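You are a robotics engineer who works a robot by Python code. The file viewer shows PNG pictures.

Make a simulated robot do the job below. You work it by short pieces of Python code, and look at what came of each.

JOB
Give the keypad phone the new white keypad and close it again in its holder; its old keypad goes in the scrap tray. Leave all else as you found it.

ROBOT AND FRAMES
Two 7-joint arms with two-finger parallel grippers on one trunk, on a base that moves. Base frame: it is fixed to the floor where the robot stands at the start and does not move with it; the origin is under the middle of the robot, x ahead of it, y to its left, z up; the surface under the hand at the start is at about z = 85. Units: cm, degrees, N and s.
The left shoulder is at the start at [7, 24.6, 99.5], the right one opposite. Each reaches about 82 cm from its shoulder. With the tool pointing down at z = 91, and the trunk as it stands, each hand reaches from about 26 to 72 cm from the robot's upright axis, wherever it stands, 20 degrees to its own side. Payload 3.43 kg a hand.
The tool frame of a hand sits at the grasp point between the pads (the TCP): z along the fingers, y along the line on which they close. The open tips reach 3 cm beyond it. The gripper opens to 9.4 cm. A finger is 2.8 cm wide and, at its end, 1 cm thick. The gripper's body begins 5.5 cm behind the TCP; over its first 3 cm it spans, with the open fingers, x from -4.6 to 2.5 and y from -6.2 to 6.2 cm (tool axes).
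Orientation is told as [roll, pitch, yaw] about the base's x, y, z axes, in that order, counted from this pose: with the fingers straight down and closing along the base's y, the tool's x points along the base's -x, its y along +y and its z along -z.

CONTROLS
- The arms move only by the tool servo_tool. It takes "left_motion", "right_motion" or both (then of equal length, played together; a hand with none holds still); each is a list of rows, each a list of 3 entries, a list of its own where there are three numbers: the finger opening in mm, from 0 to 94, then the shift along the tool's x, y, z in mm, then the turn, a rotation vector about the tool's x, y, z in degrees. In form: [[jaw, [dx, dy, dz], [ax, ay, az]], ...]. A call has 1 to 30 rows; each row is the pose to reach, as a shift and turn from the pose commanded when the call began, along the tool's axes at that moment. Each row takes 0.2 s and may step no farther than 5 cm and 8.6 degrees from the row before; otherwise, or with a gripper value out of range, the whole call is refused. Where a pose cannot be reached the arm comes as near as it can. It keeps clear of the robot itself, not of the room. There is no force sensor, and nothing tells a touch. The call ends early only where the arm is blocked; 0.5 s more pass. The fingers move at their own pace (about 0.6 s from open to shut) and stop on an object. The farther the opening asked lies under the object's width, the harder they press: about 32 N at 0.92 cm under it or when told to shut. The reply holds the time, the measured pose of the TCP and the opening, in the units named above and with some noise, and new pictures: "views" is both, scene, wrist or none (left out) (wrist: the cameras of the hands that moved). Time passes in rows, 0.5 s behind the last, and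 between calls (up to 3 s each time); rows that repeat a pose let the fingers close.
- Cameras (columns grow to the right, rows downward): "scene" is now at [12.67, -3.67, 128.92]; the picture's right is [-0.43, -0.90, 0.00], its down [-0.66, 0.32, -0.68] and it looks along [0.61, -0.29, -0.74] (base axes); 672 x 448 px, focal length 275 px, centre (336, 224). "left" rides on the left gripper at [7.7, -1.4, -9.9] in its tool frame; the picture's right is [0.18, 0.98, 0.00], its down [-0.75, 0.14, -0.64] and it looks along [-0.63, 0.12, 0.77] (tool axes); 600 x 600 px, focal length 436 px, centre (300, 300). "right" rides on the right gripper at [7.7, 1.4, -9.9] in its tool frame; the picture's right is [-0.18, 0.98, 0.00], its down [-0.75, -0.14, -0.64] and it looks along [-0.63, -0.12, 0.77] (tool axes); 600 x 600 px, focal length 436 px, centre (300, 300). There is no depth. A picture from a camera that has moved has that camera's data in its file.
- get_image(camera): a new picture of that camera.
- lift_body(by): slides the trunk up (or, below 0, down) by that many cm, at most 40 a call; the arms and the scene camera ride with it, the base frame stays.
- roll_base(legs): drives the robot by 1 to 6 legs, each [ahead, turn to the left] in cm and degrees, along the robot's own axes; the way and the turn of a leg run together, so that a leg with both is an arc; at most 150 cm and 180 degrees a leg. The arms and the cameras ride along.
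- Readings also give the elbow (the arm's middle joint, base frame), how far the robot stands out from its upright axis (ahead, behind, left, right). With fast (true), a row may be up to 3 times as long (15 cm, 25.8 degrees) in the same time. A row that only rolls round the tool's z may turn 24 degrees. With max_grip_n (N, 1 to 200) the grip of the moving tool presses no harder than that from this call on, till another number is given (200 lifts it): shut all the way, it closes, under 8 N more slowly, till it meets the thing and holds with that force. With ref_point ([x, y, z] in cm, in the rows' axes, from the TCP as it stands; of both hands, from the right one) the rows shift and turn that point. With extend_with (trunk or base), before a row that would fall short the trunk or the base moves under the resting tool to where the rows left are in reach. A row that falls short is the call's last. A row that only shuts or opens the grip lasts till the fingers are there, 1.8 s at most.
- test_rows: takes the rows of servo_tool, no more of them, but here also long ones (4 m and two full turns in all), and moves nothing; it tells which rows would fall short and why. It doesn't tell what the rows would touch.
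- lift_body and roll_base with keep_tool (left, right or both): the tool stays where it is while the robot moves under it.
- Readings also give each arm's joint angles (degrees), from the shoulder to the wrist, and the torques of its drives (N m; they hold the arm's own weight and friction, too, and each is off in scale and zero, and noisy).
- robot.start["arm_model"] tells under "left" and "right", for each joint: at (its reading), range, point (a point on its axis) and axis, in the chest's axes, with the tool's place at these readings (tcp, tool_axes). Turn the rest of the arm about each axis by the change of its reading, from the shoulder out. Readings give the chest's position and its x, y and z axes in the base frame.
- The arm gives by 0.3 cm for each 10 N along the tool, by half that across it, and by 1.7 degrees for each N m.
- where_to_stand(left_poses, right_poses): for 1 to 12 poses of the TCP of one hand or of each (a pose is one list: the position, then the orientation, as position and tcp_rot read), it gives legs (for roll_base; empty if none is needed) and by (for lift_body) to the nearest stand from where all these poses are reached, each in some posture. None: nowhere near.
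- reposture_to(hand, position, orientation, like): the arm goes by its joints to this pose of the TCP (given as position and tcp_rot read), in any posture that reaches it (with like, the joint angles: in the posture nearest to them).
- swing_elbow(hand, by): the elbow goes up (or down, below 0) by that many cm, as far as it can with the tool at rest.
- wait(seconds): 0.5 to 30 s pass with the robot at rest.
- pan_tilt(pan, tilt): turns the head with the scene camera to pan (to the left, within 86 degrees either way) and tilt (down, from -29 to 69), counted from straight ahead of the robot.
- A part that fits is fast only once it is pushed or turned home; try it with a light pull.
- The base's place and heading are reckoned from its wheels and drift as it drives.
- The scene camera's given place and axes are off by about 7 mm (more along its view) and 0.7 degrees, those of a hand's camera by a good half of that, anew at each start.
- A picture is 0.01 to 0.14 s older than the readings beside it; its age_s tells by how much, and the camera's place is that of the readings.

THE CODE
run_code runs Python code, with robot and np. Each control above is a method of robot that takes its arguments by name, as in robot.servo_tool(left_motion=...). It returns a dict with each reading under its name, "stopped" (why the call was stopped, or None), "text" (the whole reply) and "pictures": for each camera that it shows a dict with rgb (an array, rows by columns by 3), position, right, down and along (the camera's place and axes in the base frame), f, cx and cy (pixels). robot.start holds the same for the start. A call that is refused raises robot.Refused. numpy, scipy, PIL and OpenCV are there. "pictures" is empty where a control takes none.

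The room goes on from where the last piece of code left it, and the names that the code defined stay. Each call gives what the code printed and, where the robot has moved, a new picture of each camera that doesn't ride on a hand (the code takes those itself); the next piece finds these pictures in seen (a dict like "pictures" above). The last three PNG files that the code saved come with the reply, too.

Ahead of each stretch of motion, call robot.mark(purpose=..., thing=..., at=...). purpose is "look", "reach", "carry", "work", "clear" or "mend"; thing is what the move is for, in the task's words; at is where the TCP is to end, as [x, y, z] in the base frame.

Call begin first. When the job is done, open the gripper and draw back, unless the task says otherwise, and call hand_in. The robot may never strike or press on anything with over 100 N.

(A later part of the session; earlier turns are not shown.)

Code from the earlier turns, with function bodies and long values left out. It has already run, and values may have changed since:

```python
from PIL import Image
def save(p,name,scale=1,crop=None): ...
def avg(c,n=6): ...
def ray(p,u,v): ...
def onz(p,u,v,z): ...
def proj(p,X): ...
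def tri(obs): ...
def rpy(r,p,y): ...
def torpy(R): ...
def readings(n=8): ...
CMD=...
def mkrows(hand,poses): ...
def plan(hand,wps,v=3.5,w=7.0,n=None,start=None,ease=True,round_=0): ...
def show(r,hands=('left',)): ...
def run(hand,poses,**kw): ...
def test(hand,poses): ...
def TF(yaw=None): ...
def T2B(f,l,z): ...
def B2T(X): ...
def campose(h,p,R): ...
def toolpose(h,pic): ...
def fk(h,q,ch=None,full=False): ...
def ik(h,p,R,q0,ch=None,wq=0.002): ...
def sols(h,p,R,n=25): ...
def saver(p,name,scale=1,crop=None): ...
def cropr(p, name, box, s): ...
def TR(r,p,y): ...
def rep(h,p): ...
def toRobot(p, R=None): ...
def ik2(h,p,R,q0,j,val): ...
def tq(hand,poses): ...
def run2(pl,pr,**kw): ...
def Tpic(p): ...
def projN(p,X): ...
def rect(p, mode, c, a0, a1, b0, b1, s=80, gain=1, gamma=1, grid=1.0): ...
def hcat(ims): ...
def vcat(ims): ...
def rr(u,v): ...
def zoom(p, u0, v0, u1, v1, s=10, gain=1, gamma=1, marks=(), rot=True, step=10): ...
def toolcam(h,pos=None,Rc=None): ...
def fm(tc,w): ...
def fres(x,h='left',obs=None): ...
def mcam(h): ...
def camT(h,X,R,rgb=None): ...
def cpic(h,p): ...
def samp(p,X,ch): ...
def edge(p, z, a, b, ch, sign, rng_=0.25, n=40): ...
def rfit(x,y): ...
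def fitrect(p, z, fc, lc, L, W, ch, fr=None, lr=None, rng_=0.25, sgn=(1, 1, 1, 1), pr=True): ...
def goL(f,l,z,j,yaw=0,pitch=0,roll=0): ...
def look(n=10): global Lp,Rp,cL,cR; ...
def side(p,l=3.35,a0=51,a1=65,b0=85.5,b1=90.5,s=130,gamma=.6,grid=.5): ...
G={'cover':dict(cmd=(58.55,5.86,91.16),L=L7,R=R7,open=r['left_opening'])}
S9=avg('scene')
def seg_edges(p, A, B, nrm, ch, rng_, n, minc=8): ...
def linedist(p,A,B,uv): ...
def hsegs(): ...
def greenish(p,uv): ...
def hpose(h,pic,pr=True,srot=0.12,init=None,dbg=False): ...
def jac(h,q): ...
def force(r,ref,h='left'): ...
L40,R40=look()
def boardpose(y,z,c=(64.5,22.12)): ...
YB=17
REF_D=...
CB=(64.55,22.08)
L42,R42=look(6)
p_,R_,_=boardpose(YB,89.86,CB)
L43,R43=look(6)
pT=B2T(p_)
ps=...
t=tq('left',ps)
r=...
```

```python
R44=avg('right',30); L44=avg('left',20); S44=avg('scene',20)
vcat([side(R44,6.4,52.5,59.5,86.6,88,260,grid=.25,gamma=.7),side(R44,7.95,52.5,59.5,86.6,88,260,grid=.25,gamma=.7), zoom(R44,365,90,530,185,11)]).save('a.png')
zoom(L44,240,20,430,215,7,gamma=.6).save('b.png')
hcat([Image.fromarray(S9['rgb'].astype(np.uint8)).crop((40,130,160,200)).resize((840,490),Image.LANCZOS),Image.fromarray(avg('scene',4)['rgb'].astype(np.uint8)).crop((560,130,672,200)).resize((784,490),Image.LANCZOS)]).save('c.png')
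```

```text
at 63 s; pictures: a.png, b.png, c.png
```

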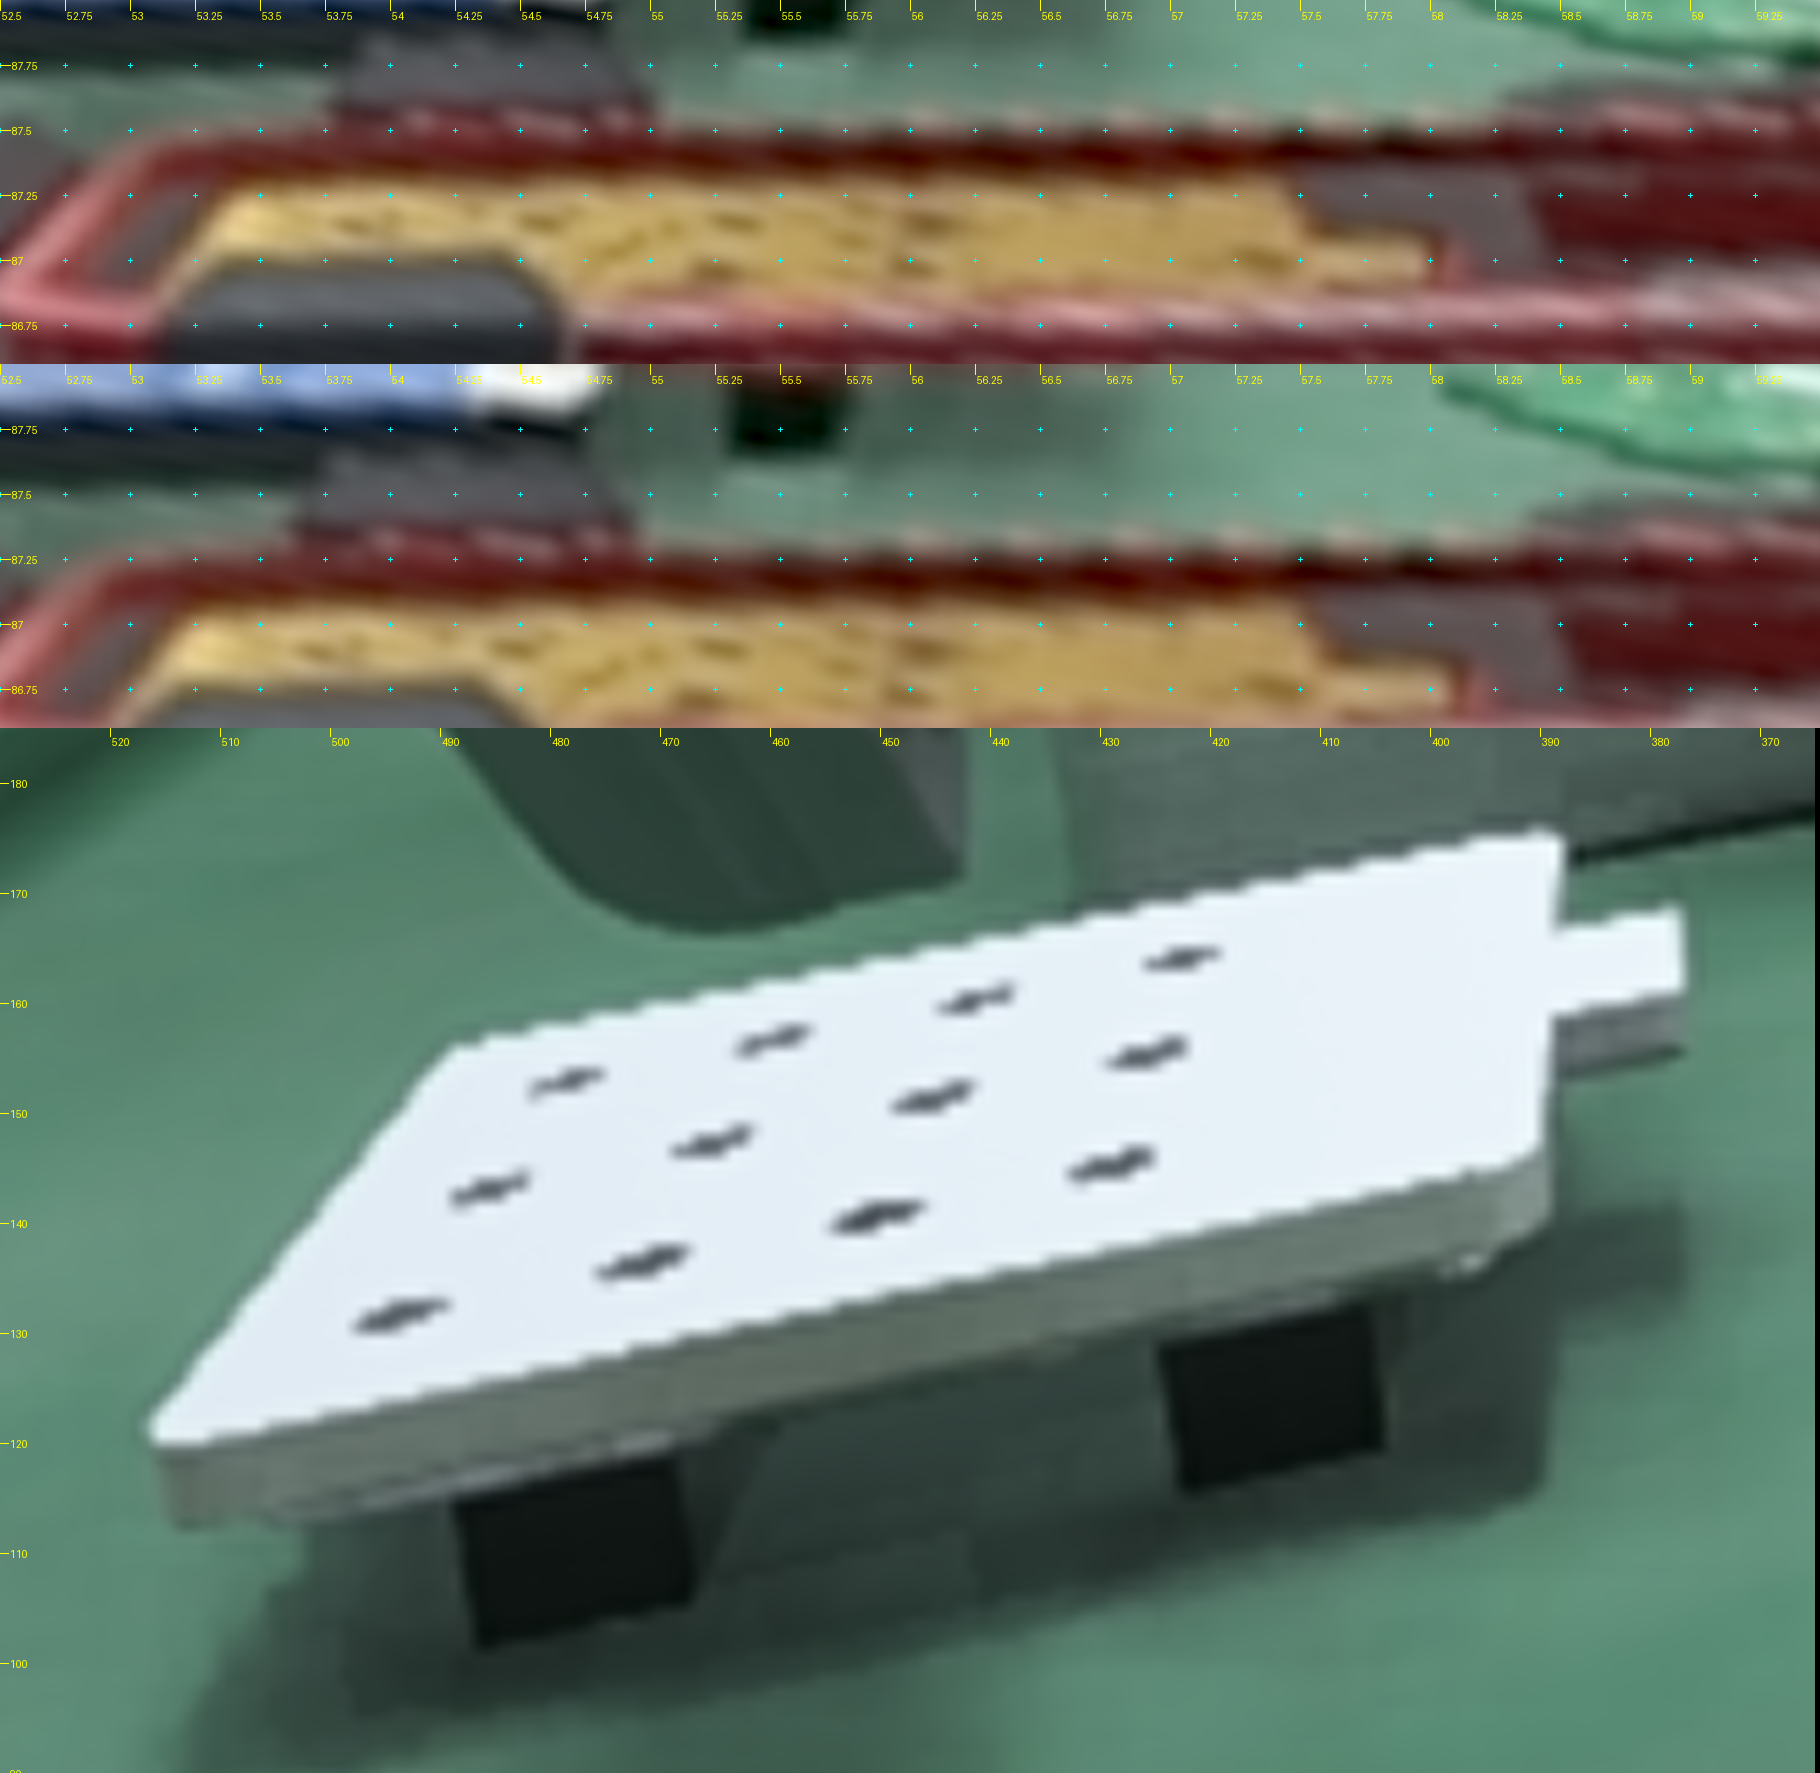

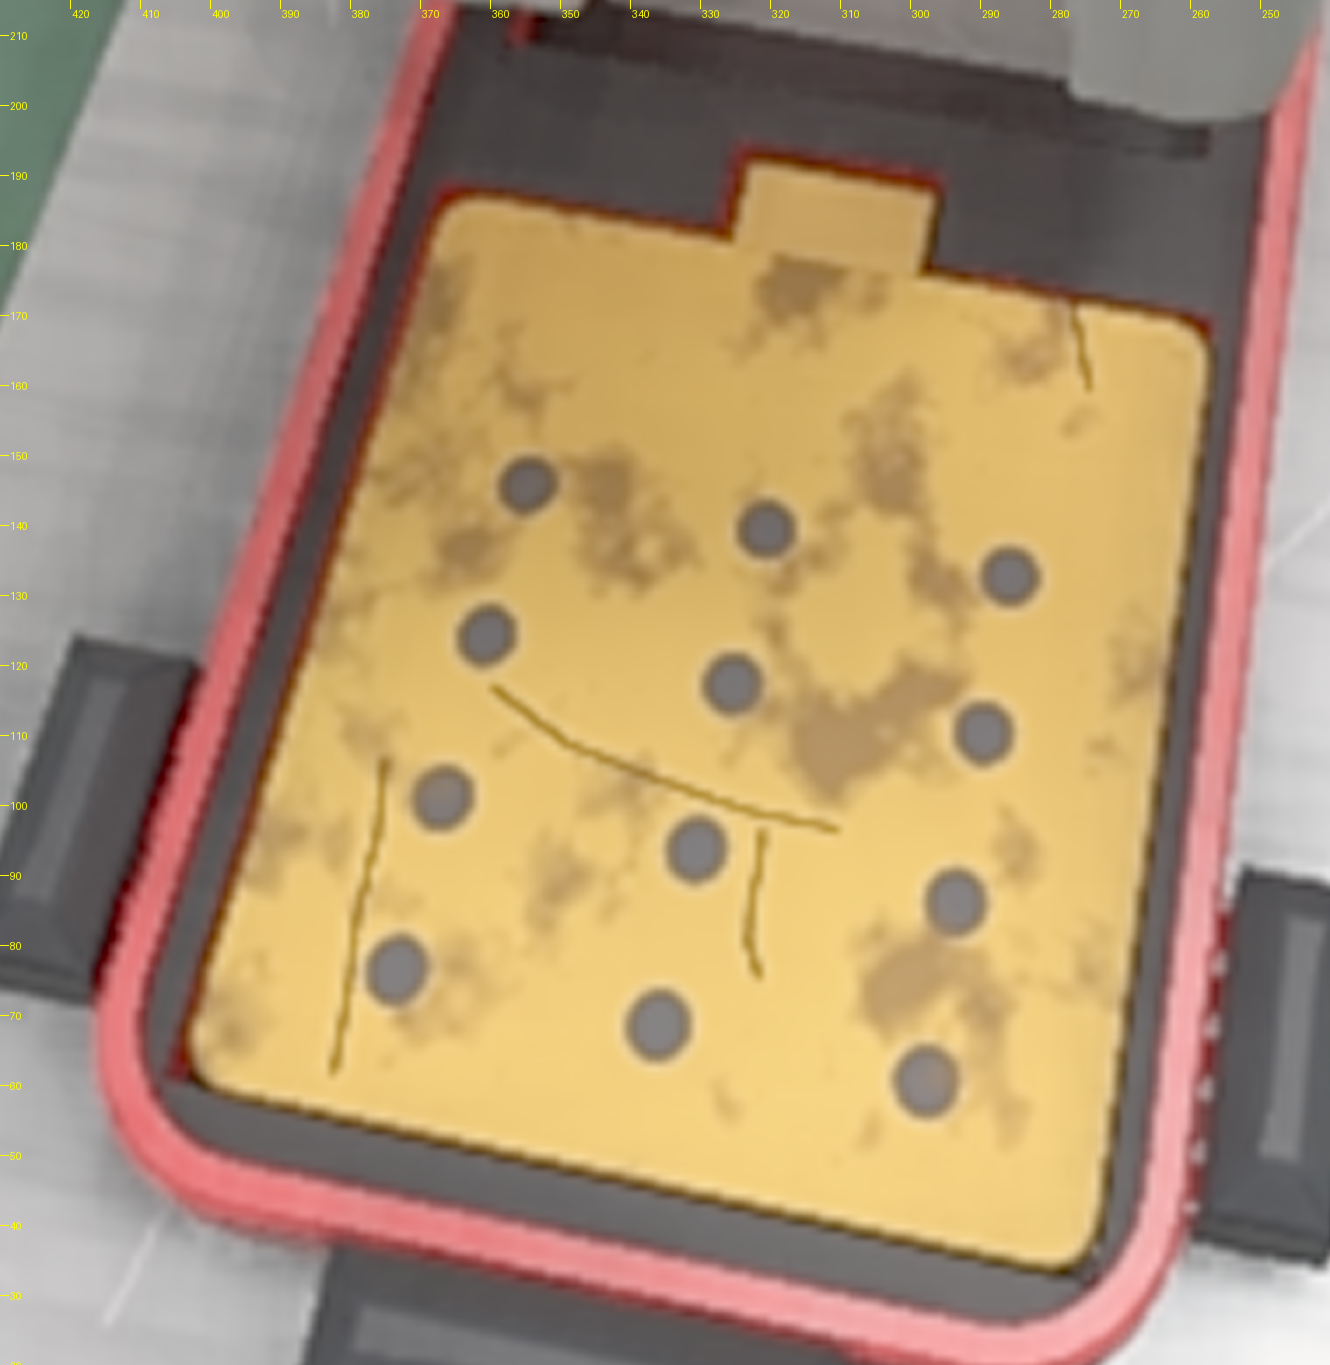

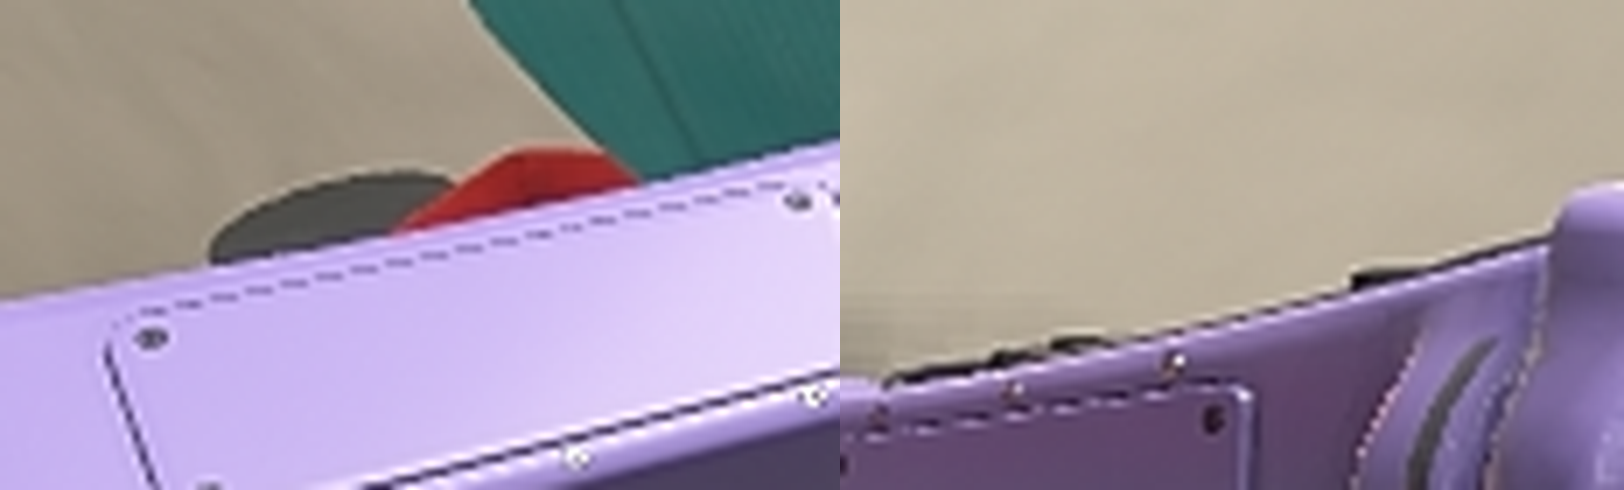

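```python
robot.mark(purpose='reach',thing='front shell, to push the old keypad out',at=T2B(59.3,6.1,90.3).round(1).tolist())
r=run('left',[goL(59.15,6.1,92.0,45,yaw=-.15),goL(59.25,6.1,91.7,57,yaw=-.15),goL(59.3,6.1,91.3,57,yaw=-.15),goL(59.3,6.1,90.7,57,yaw=-.15),goL(59.3,6.1,90.35,57,yaw=-.15)])
L45,R45=look(); h45=hpose('left',L45)
saver(L45,'l.png',2.0,(0,0,600,420)); side(R45,3.55).save('b.png'); rect(h45,'top',87.3,1,10.5,51,66,75,gamma=.7).save('a.png')
```

```text
t 64.4 stopped None
left [57.7, -14.36, 90.03] [-0.2, -0.2, -20.2] open 5.76 cmd [ 57.861 -14.348  90.35 ] [  0.     0.   -19.95] 57
  q [117.8, 18.5, 67.4, 79.8, 87.8, 99.5, -156.2] tq [17.17, 1.85, 7.36, -2.63, 0.08, 0.03, 0.1] elb [46.5, 17.38, 111.99]
["left joints allow a turn about the tool's z of: [10.0, -330.0]"]
Lmeas [59.191  6.092 90.118] [-0.234 -0.095 -0.252] cmd [59.3   6.1  90.35] [ 0.    0.   -0.15] Rmeas [57.875 -9.11  90.953] [  0.082 -49.95   89.602]
hpose [59.153  5.743 89.984] [-0.155 -0.077  0.079] d [-0.038 -0.349 -0.134  0.078  0.018  0.082] n [26, 20, 0, 28] rms [ 0.09  0.14 -1.    0.08]
at 64 s; pictures: scene, l.png, b.png, a.png
```

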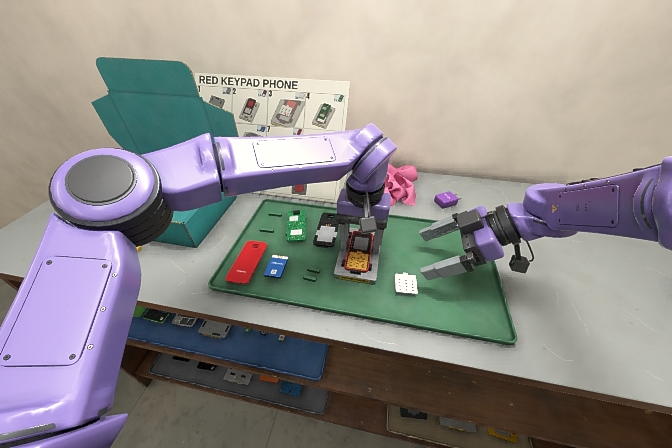

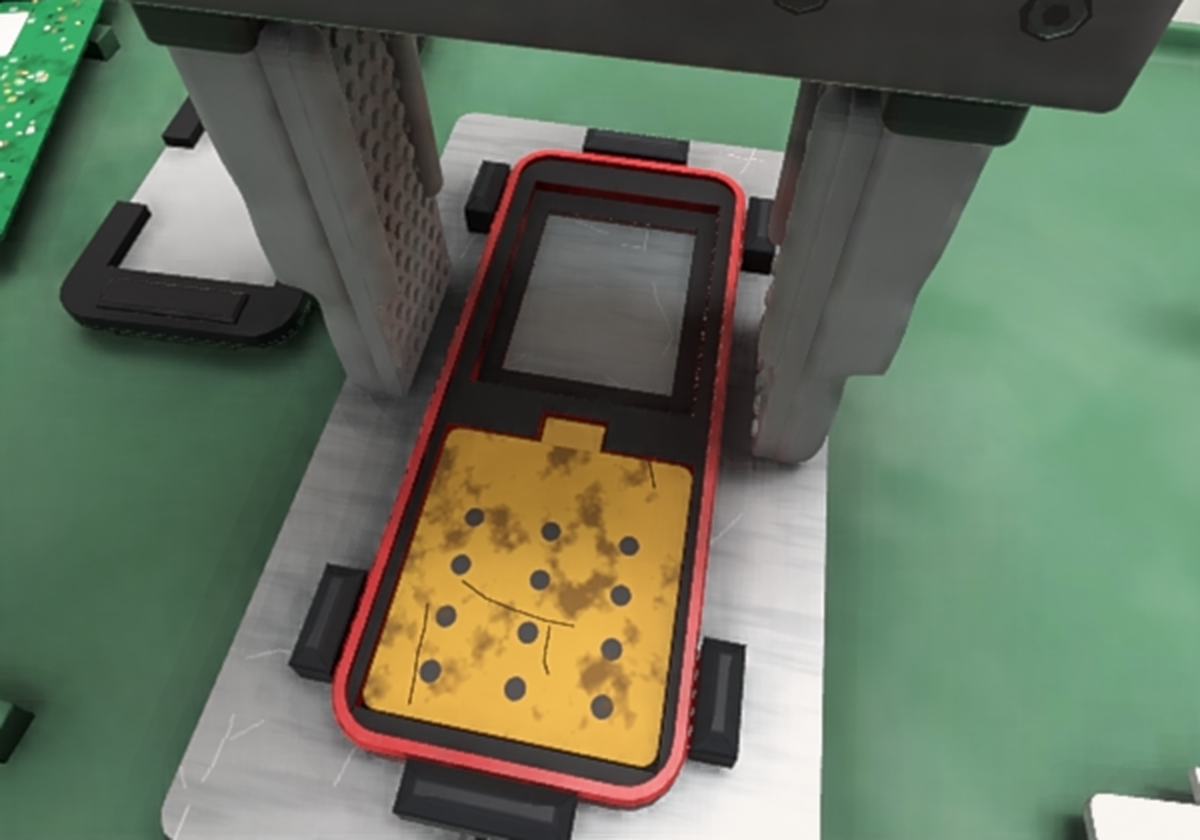

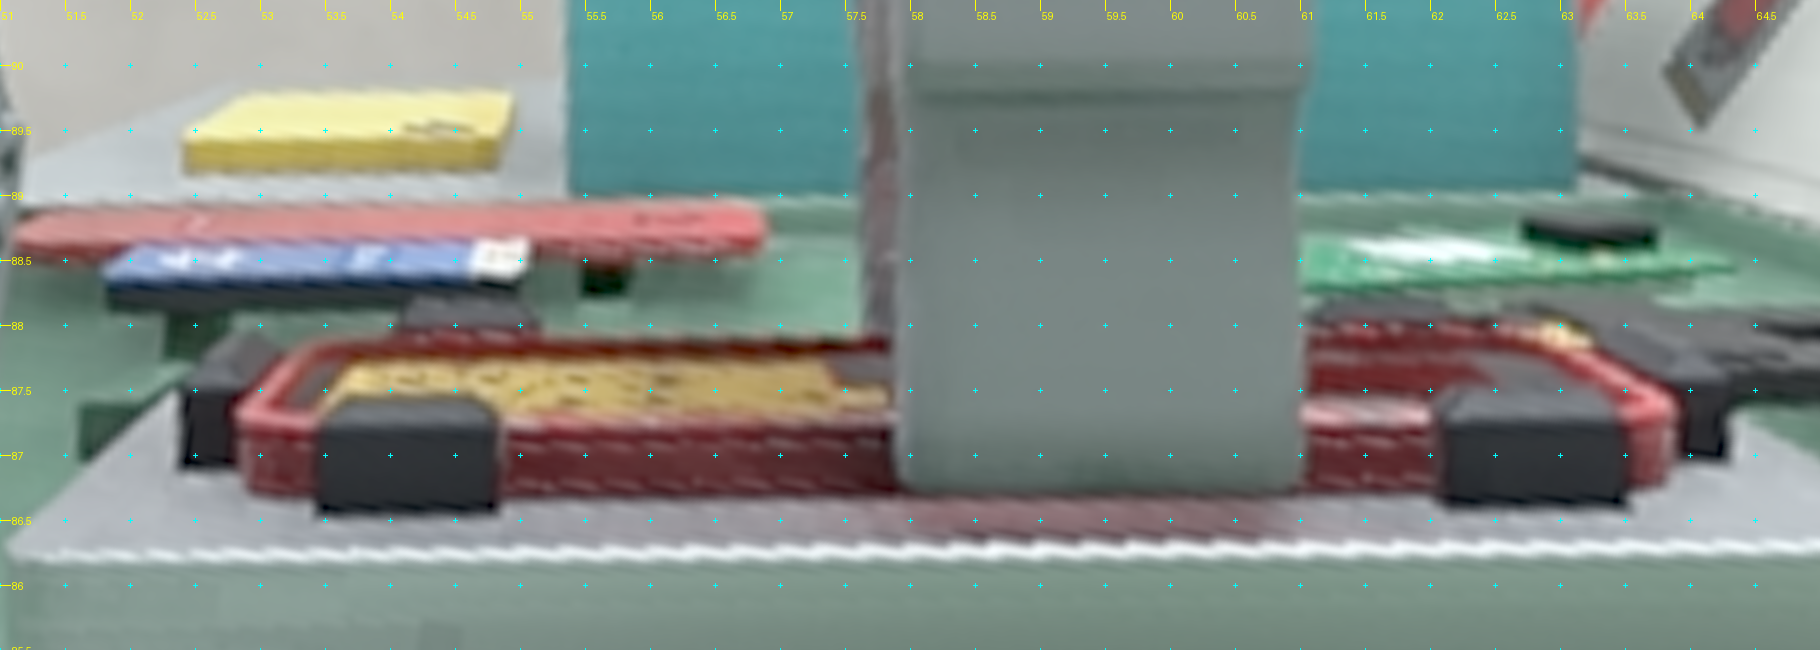

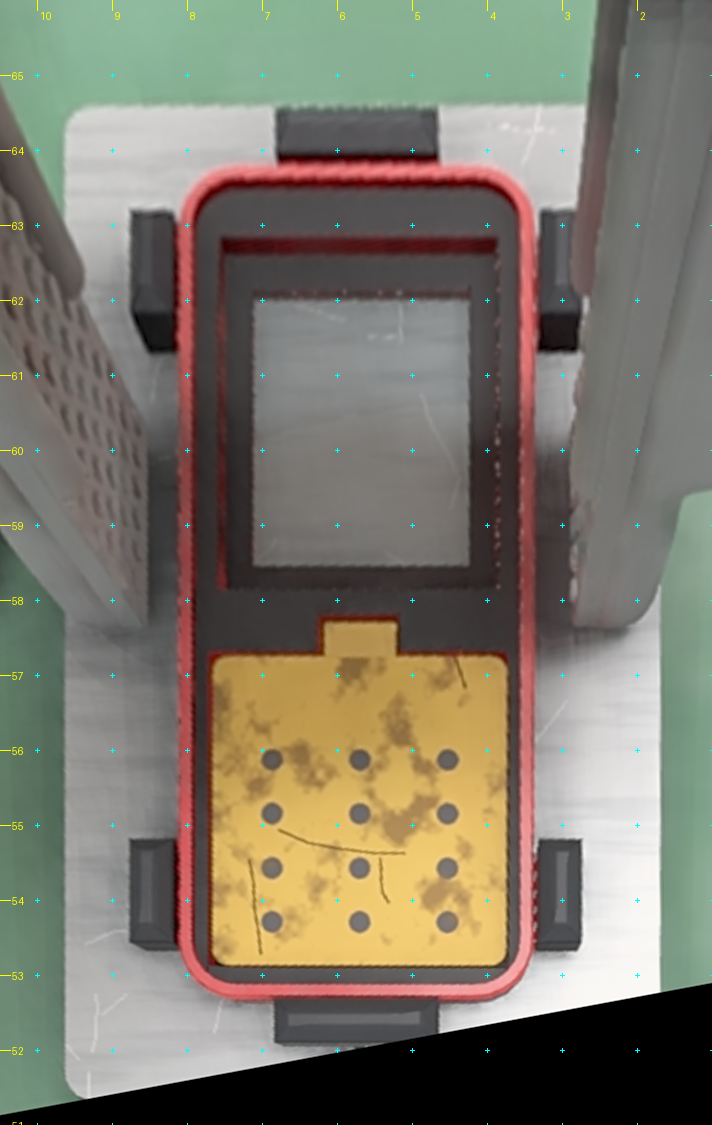

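```python
import inspect
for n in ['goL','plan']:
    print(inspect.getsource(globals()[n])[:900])
look(); c=hpose('left',Lp)
saver(Lp,'l.png',1.6)
saver(Rp,'r.png',1.6)
S=avg('scene',4); Image.fromarray(S['rgb'].astype(np.uint8)).resize((1344,896),Image.LANCZOS).save('s.png')
```

```text
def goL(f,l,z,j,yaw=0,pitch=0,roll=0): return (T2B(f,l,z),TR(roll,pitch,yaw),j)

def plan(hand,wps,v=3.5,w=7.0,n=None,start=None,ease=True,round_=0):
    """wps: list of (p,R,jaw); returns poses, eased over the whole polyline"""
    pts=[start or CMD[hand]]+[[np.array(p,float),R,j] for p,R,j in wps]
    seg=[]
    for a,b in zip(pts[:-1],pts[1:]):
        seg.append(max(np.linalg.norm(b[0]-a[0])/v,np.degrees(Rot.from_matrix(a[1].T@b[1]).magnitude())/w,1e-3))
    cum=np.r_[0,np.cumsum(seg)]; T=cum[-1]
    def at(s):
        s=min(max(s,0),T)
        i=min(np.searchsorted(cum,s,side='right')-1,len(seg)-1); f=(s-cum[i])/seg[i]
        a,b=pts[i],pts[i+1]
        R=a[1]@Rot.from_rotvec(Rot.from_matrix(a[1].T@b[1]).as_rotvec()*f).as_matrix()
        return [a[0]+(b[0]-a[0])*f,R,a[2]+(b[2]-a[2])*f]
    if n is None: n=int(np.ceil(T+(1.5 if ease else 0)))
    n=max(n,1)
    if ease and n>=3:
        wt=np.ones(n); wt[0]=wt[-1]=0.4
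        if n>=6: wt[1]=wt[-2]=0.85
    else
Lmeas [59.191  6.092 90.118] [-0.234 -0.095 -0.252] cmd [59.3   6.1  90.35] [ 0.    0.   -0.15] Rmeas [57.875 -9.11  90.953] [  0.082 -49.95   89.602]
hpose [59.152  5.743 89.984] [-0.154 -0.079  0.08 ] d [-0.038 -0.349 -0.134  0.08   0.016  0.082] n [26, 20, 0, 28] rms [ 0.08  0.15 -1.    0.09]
at 64 s; pictures: l.png, r.png, s.png
```

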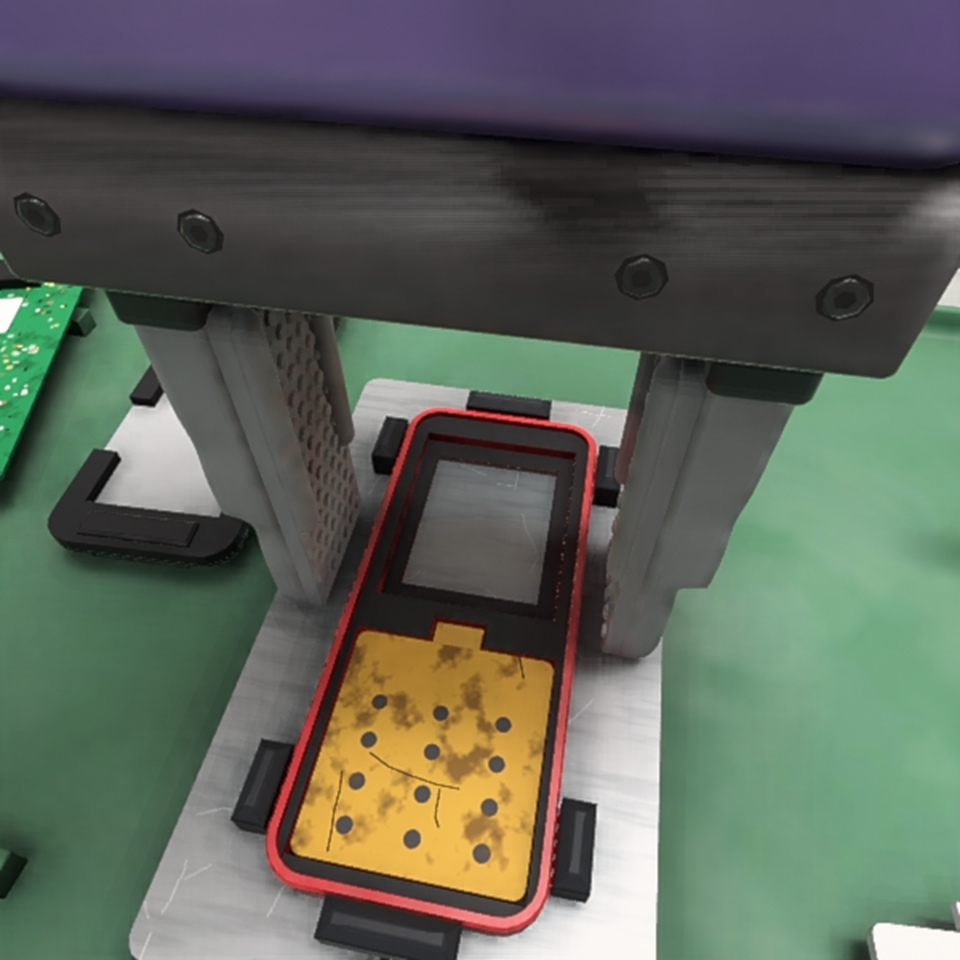

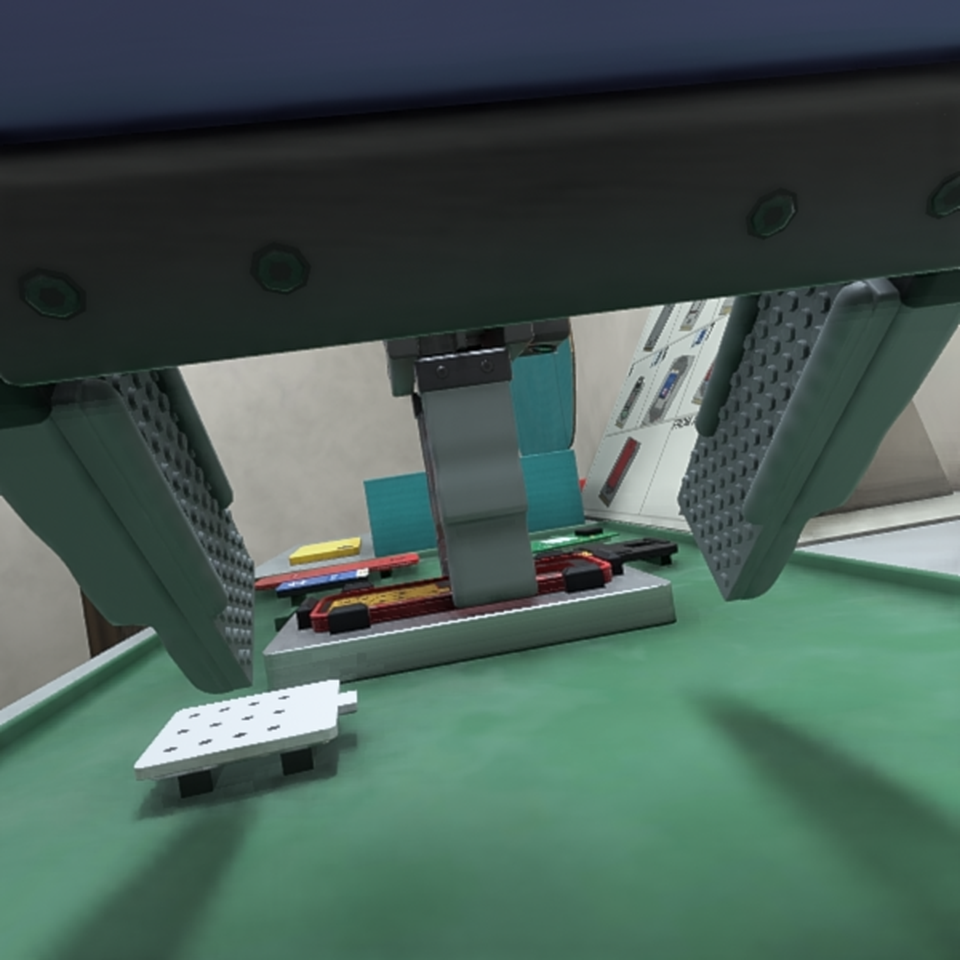

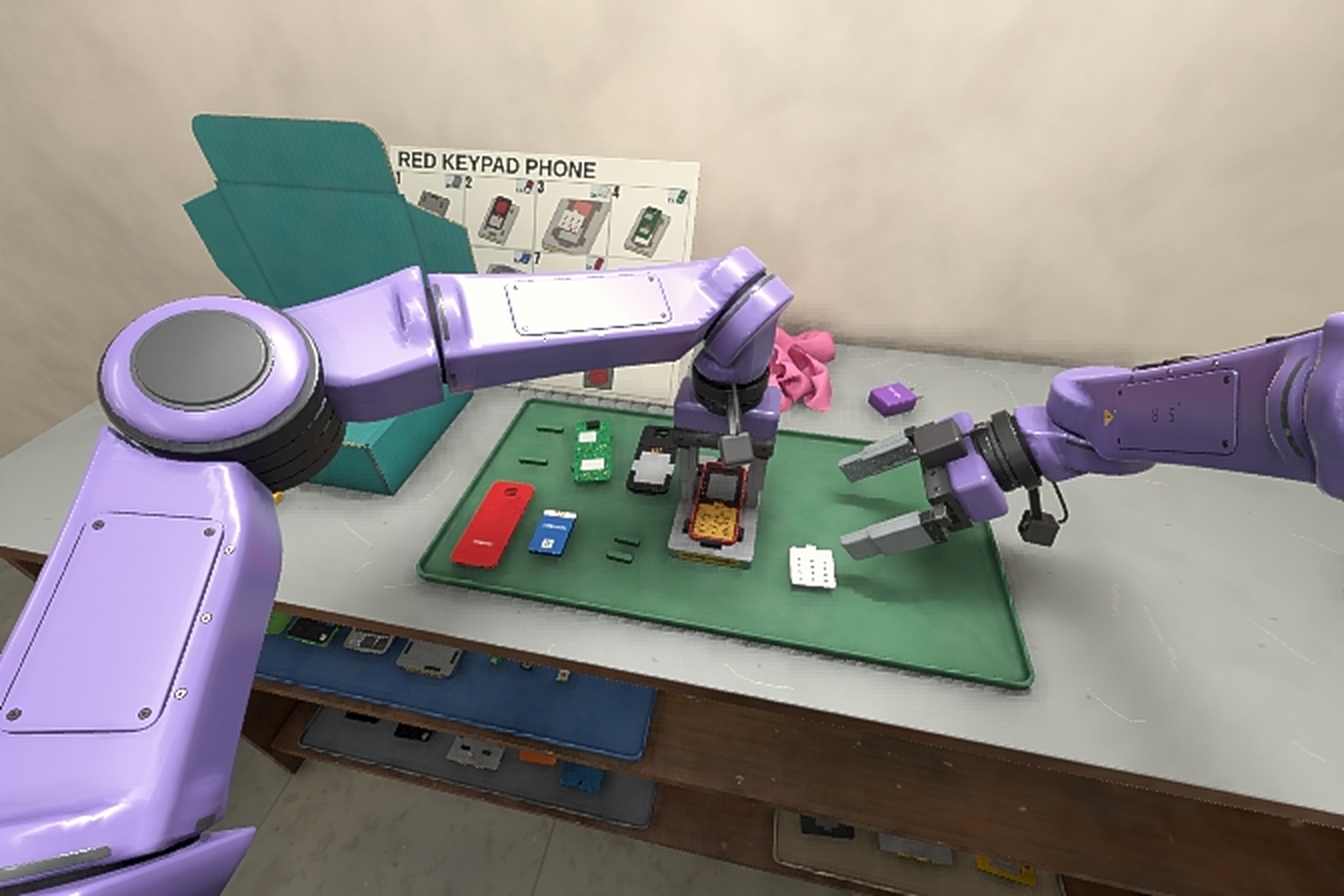

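```python
look(16); c=hpose('left',Lp)
zoom(Lp,240,130,400,240,8,gamma=0.8).save('a.png')
zoom(Rp,360,80,530,190,8,gamma=1.2).save('b.png')
rect(c,'top',87.1,2.5,9,51.5,60,150,gamma=.7).save('c.png')
```

```text
Lmeas [59.191  6.092 90.118] [-0.234 -0.095 -0.252] cmd [59.3   6.1  90.35] [ 0.    0.   -0.15] Rmeas [57.875 -9.11  90.953] [  0.082 -49.95   89.602]
hpose [59.151  5.743 89.984] [-0.151 -0.083  0.076] d [-0.039 -0.349 -0.134  0.083  0.012  0.078] n [26, 20, 0, 28] rms [ 0.08  0.13 -1.    0.09]
at 64 s; pictures: a.png, b.png, c.png
```

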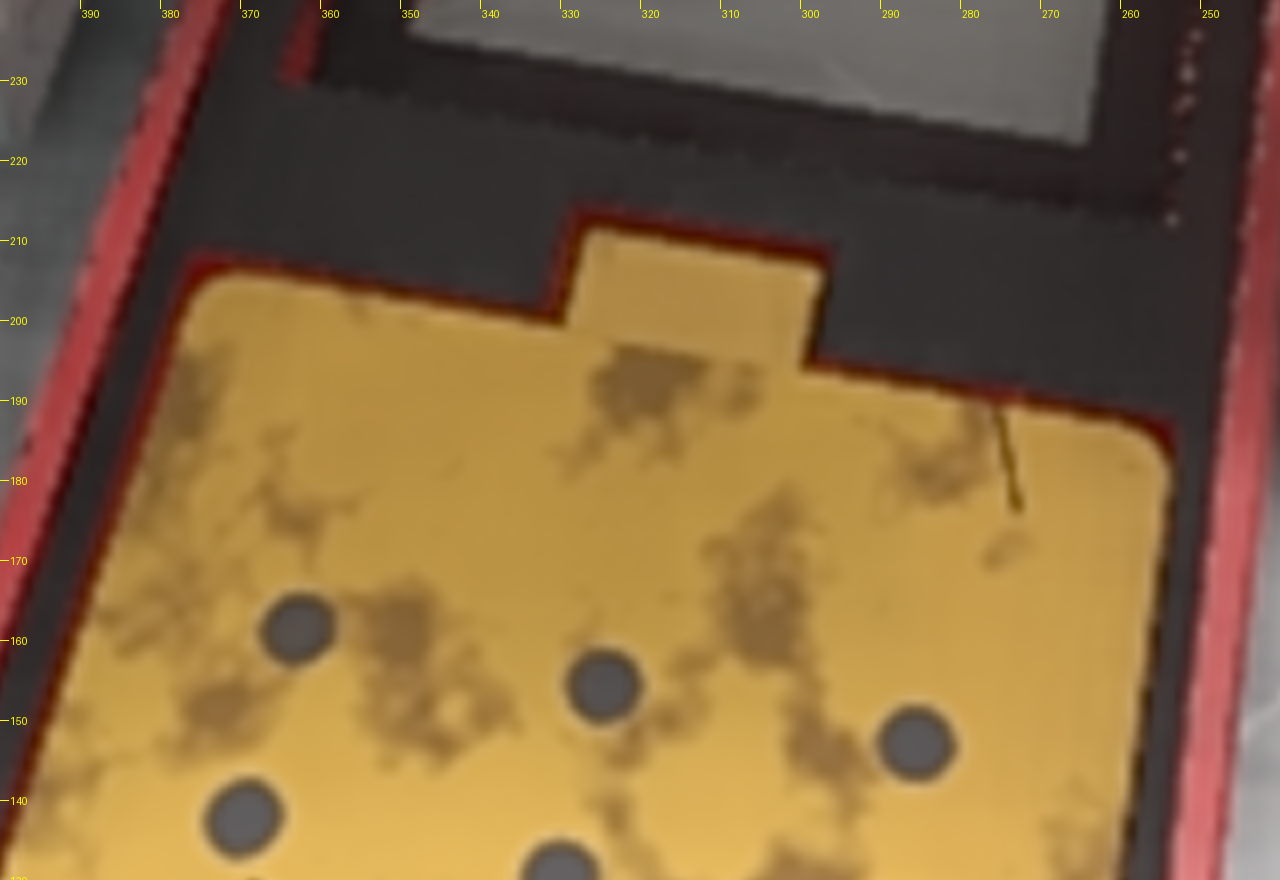

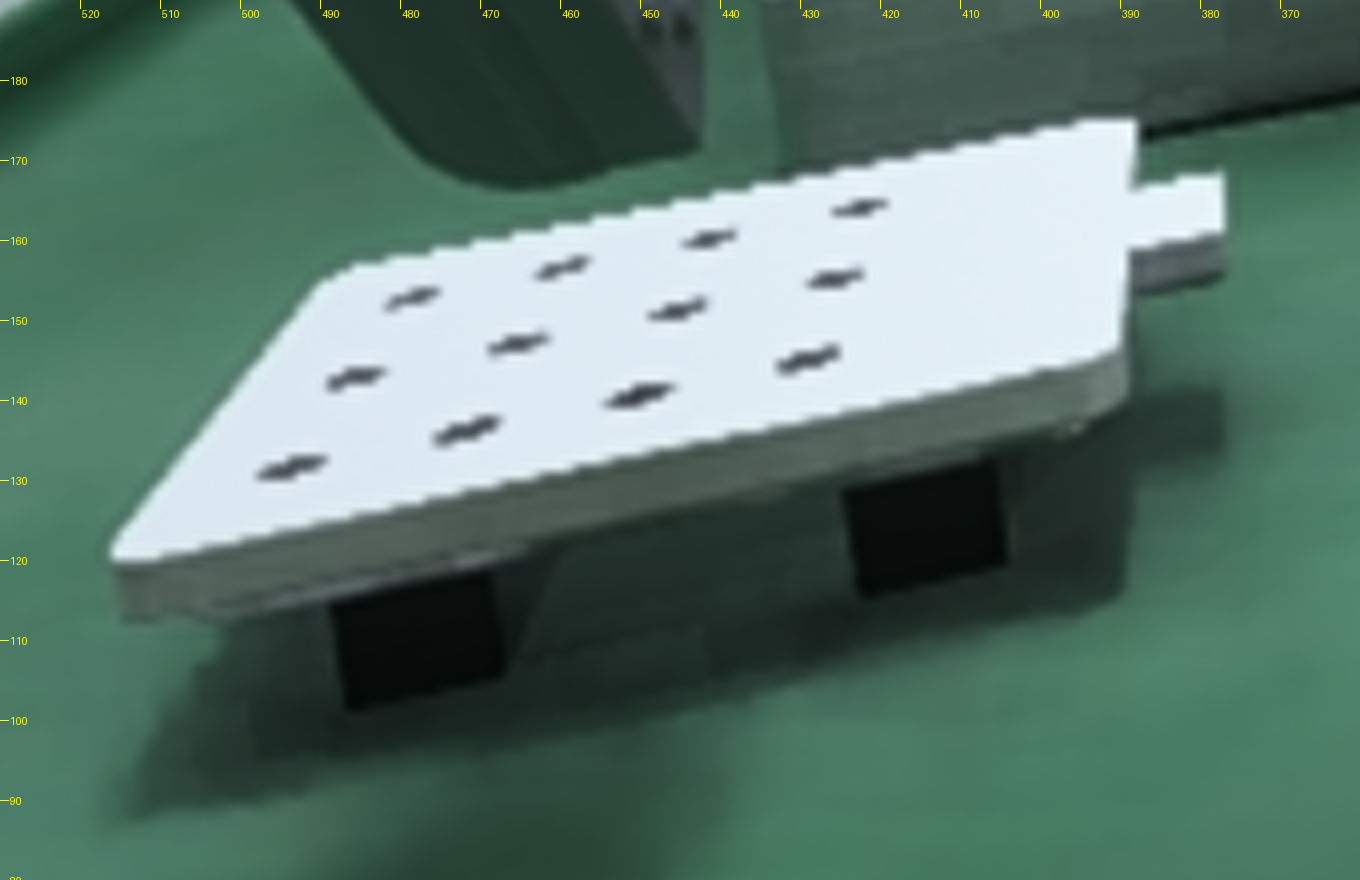

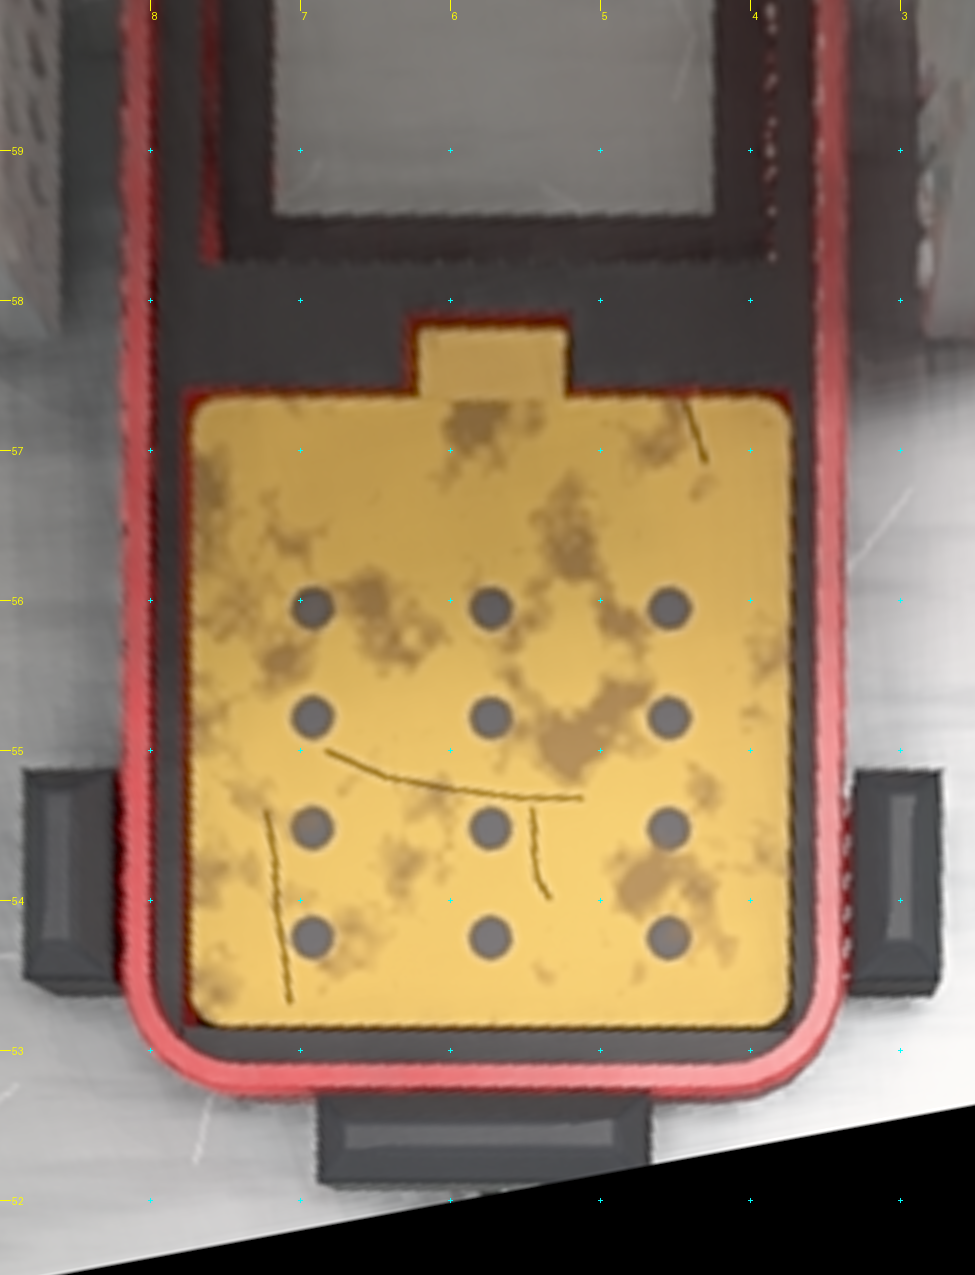

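```python
robot.mark(purpose='reach',thing='front shell of the keypad phone',at=list(T2B(59.3,6.1,90.35)))
r=run('left',[goL(59.3,6.1,90.35,0,yaw=-0.15)],max_grip_n=15)
look(); c=hpose('left',Lp); G['shell']=dict(cmd=[x.copy() if hasattr(x,'copy') else x for x in CMD['left']],L=Lp,R=Rp)
print(r['left_opening'] if 'left_opening' in r else list(r.keys()))
saver(Lp,'l.png',1.6)
side(Rp,3.35,50,66,85.5,90,90).save('r.png')
```

```text
t 65.3 stopped None
left [57.74, -14.36, 89.99] [-0.3, 0.0, -20.1] open 4.8 cmd [ 57.861 -14.348  90.35 ] [  0.     0.   -19.95] 0
  q [117.7, 18.5, 67.4, 79.7, 87.8, 99.4, -156.2] tq [17.28, 0.88, 7.68, -3.06, 0.15, 0.06, 0.08] elb [46.48, 17.12, 111.75]
["left joints allow a turn about the tool's z of: [10.0, -330.0]"]
Lmeas [59.226  6.099 90.085] [-0.278 -0.086 -0.241] cmd [59.3   6.1  90.35] [ 0.    0.   -0.15] Rmeas [57.865 -9.113 90.953] [  0.082 -49.95   89.602]
hpose [59.191  5.753 89.947] [-0.234 -0.062  0.074] d [-0.035 -0.346 -0.138  0.044  0.024  0.065] n [26, 26, 0, 23] rms [ 0.06  0.12 -1.    0.08]
4.8
at 65 s; pictures: scene, l.png, r.png
```

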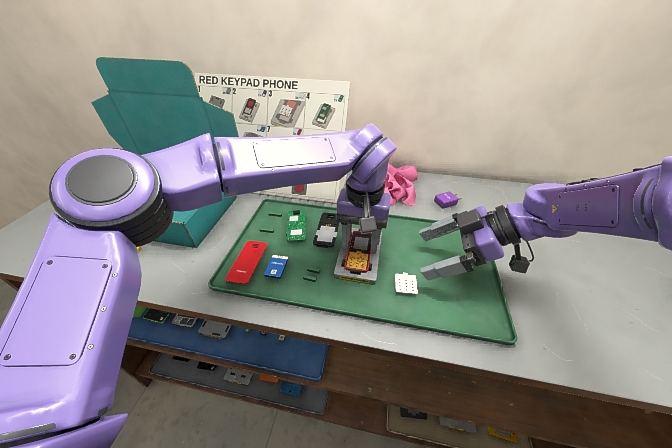

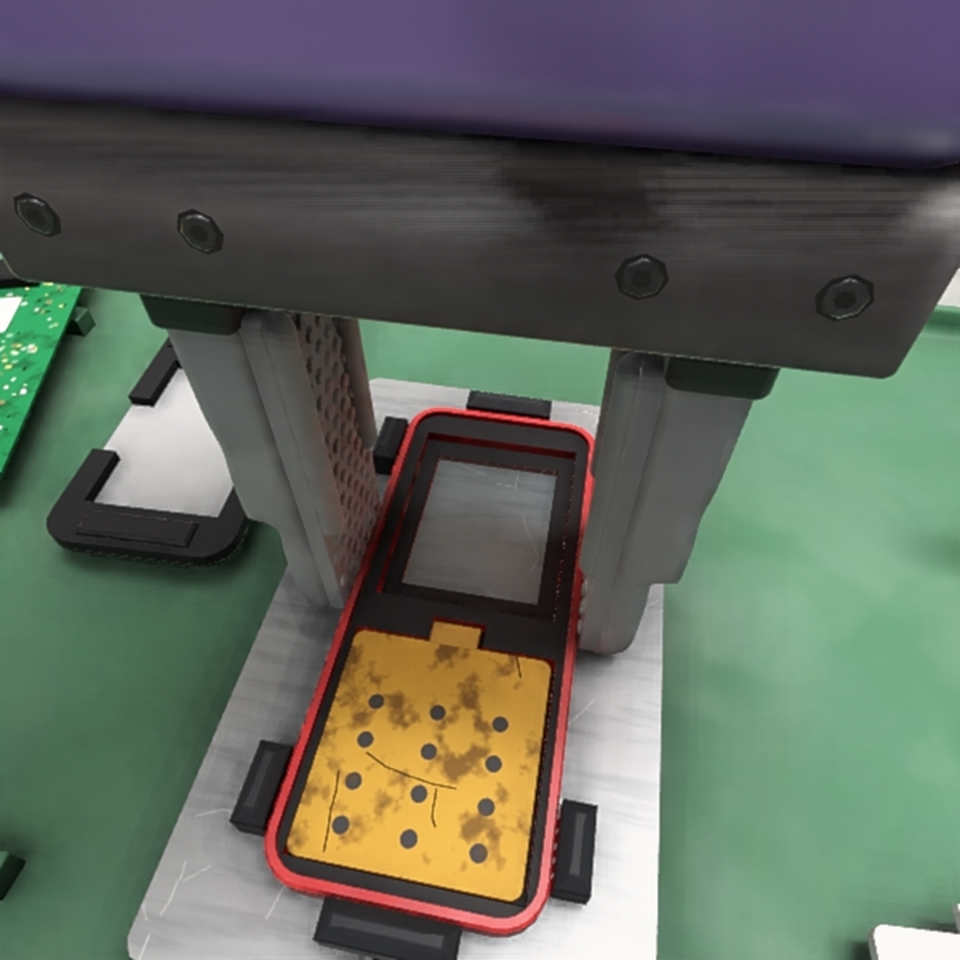

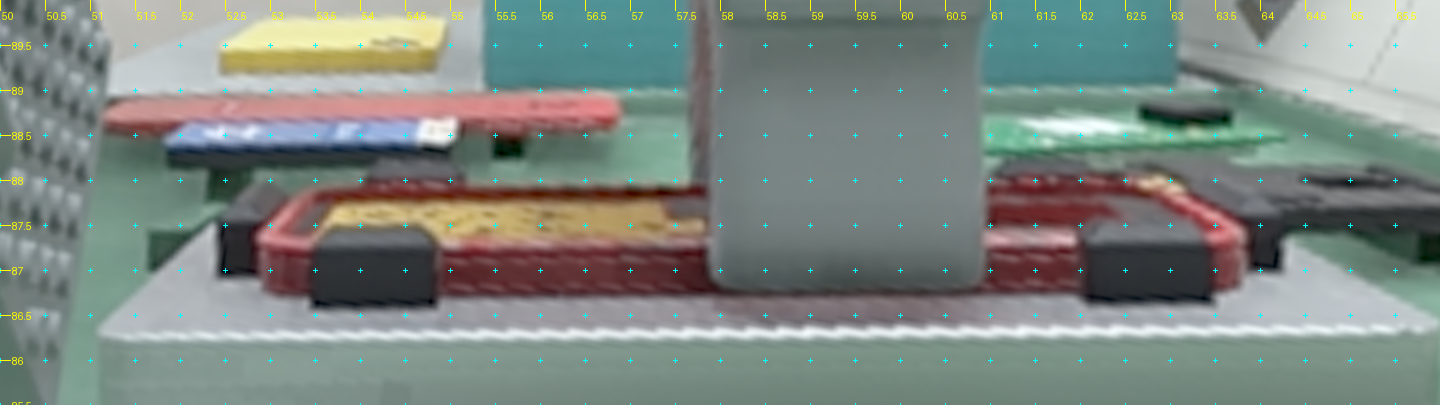

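```python
robot.mark(purpose='work',thing='front shell: push the old keypad up from below on the holder block',at=list(T2B(57.3,6.1,91.6)))
P=plan('left',[goL(59.3,6.1,91.7,0,yaw=-0.15),goL(57.25,6.1,91.7,0,yaw=-0.15)],v=0.8,round_=0.2)
print(len(P),tq('left',P))
r=run('left',P)
look(); c=hpose('left',Lp)
saver(Lp,'l.png',1.6)
side(Rp,3.35,49,66,85.5,90,85).save('r.png')
```

```text
6 every row is in reach
t 66.9 stopped None
left [55.73, -13.61, 91.46] [-0.3, 0.0, -20.1] open 4.8 cmd [ 55.932 -13.653  91.7  ] [  0.     0.   -19.95] 0.0
  q [120.2, 20.8, 68.4, 84.9, 88.1, 100.3, -153.8] tq [17.43, 1.87, 7.78, -2.67, 0.22, 0.17, 0.1] elb [45.8, 18.49, 112.77]
["left joints allow a turn about the tool's z of: [10.0, -330.0]"]
Lmeas [57.2    6.057 91.506] [-0.383 -0.191 -0.312] cmd [57.25  6.1  91.7 ] [ 0.    0.   -0.15] Rmeas [57.865 -9.113 90.956] [  0.089 -49.962  89.599]
hpose [57.091  5.779 91.382] [-0.283 -0.078  0.056] d [-0.109 -0.278 -0.124  0.101  0.113  0.118] n [25, 26, 10, 24] rms [0.12 0.12 0.11 0.11]
at 67 s; pictures: scene, l.png, r.png
```

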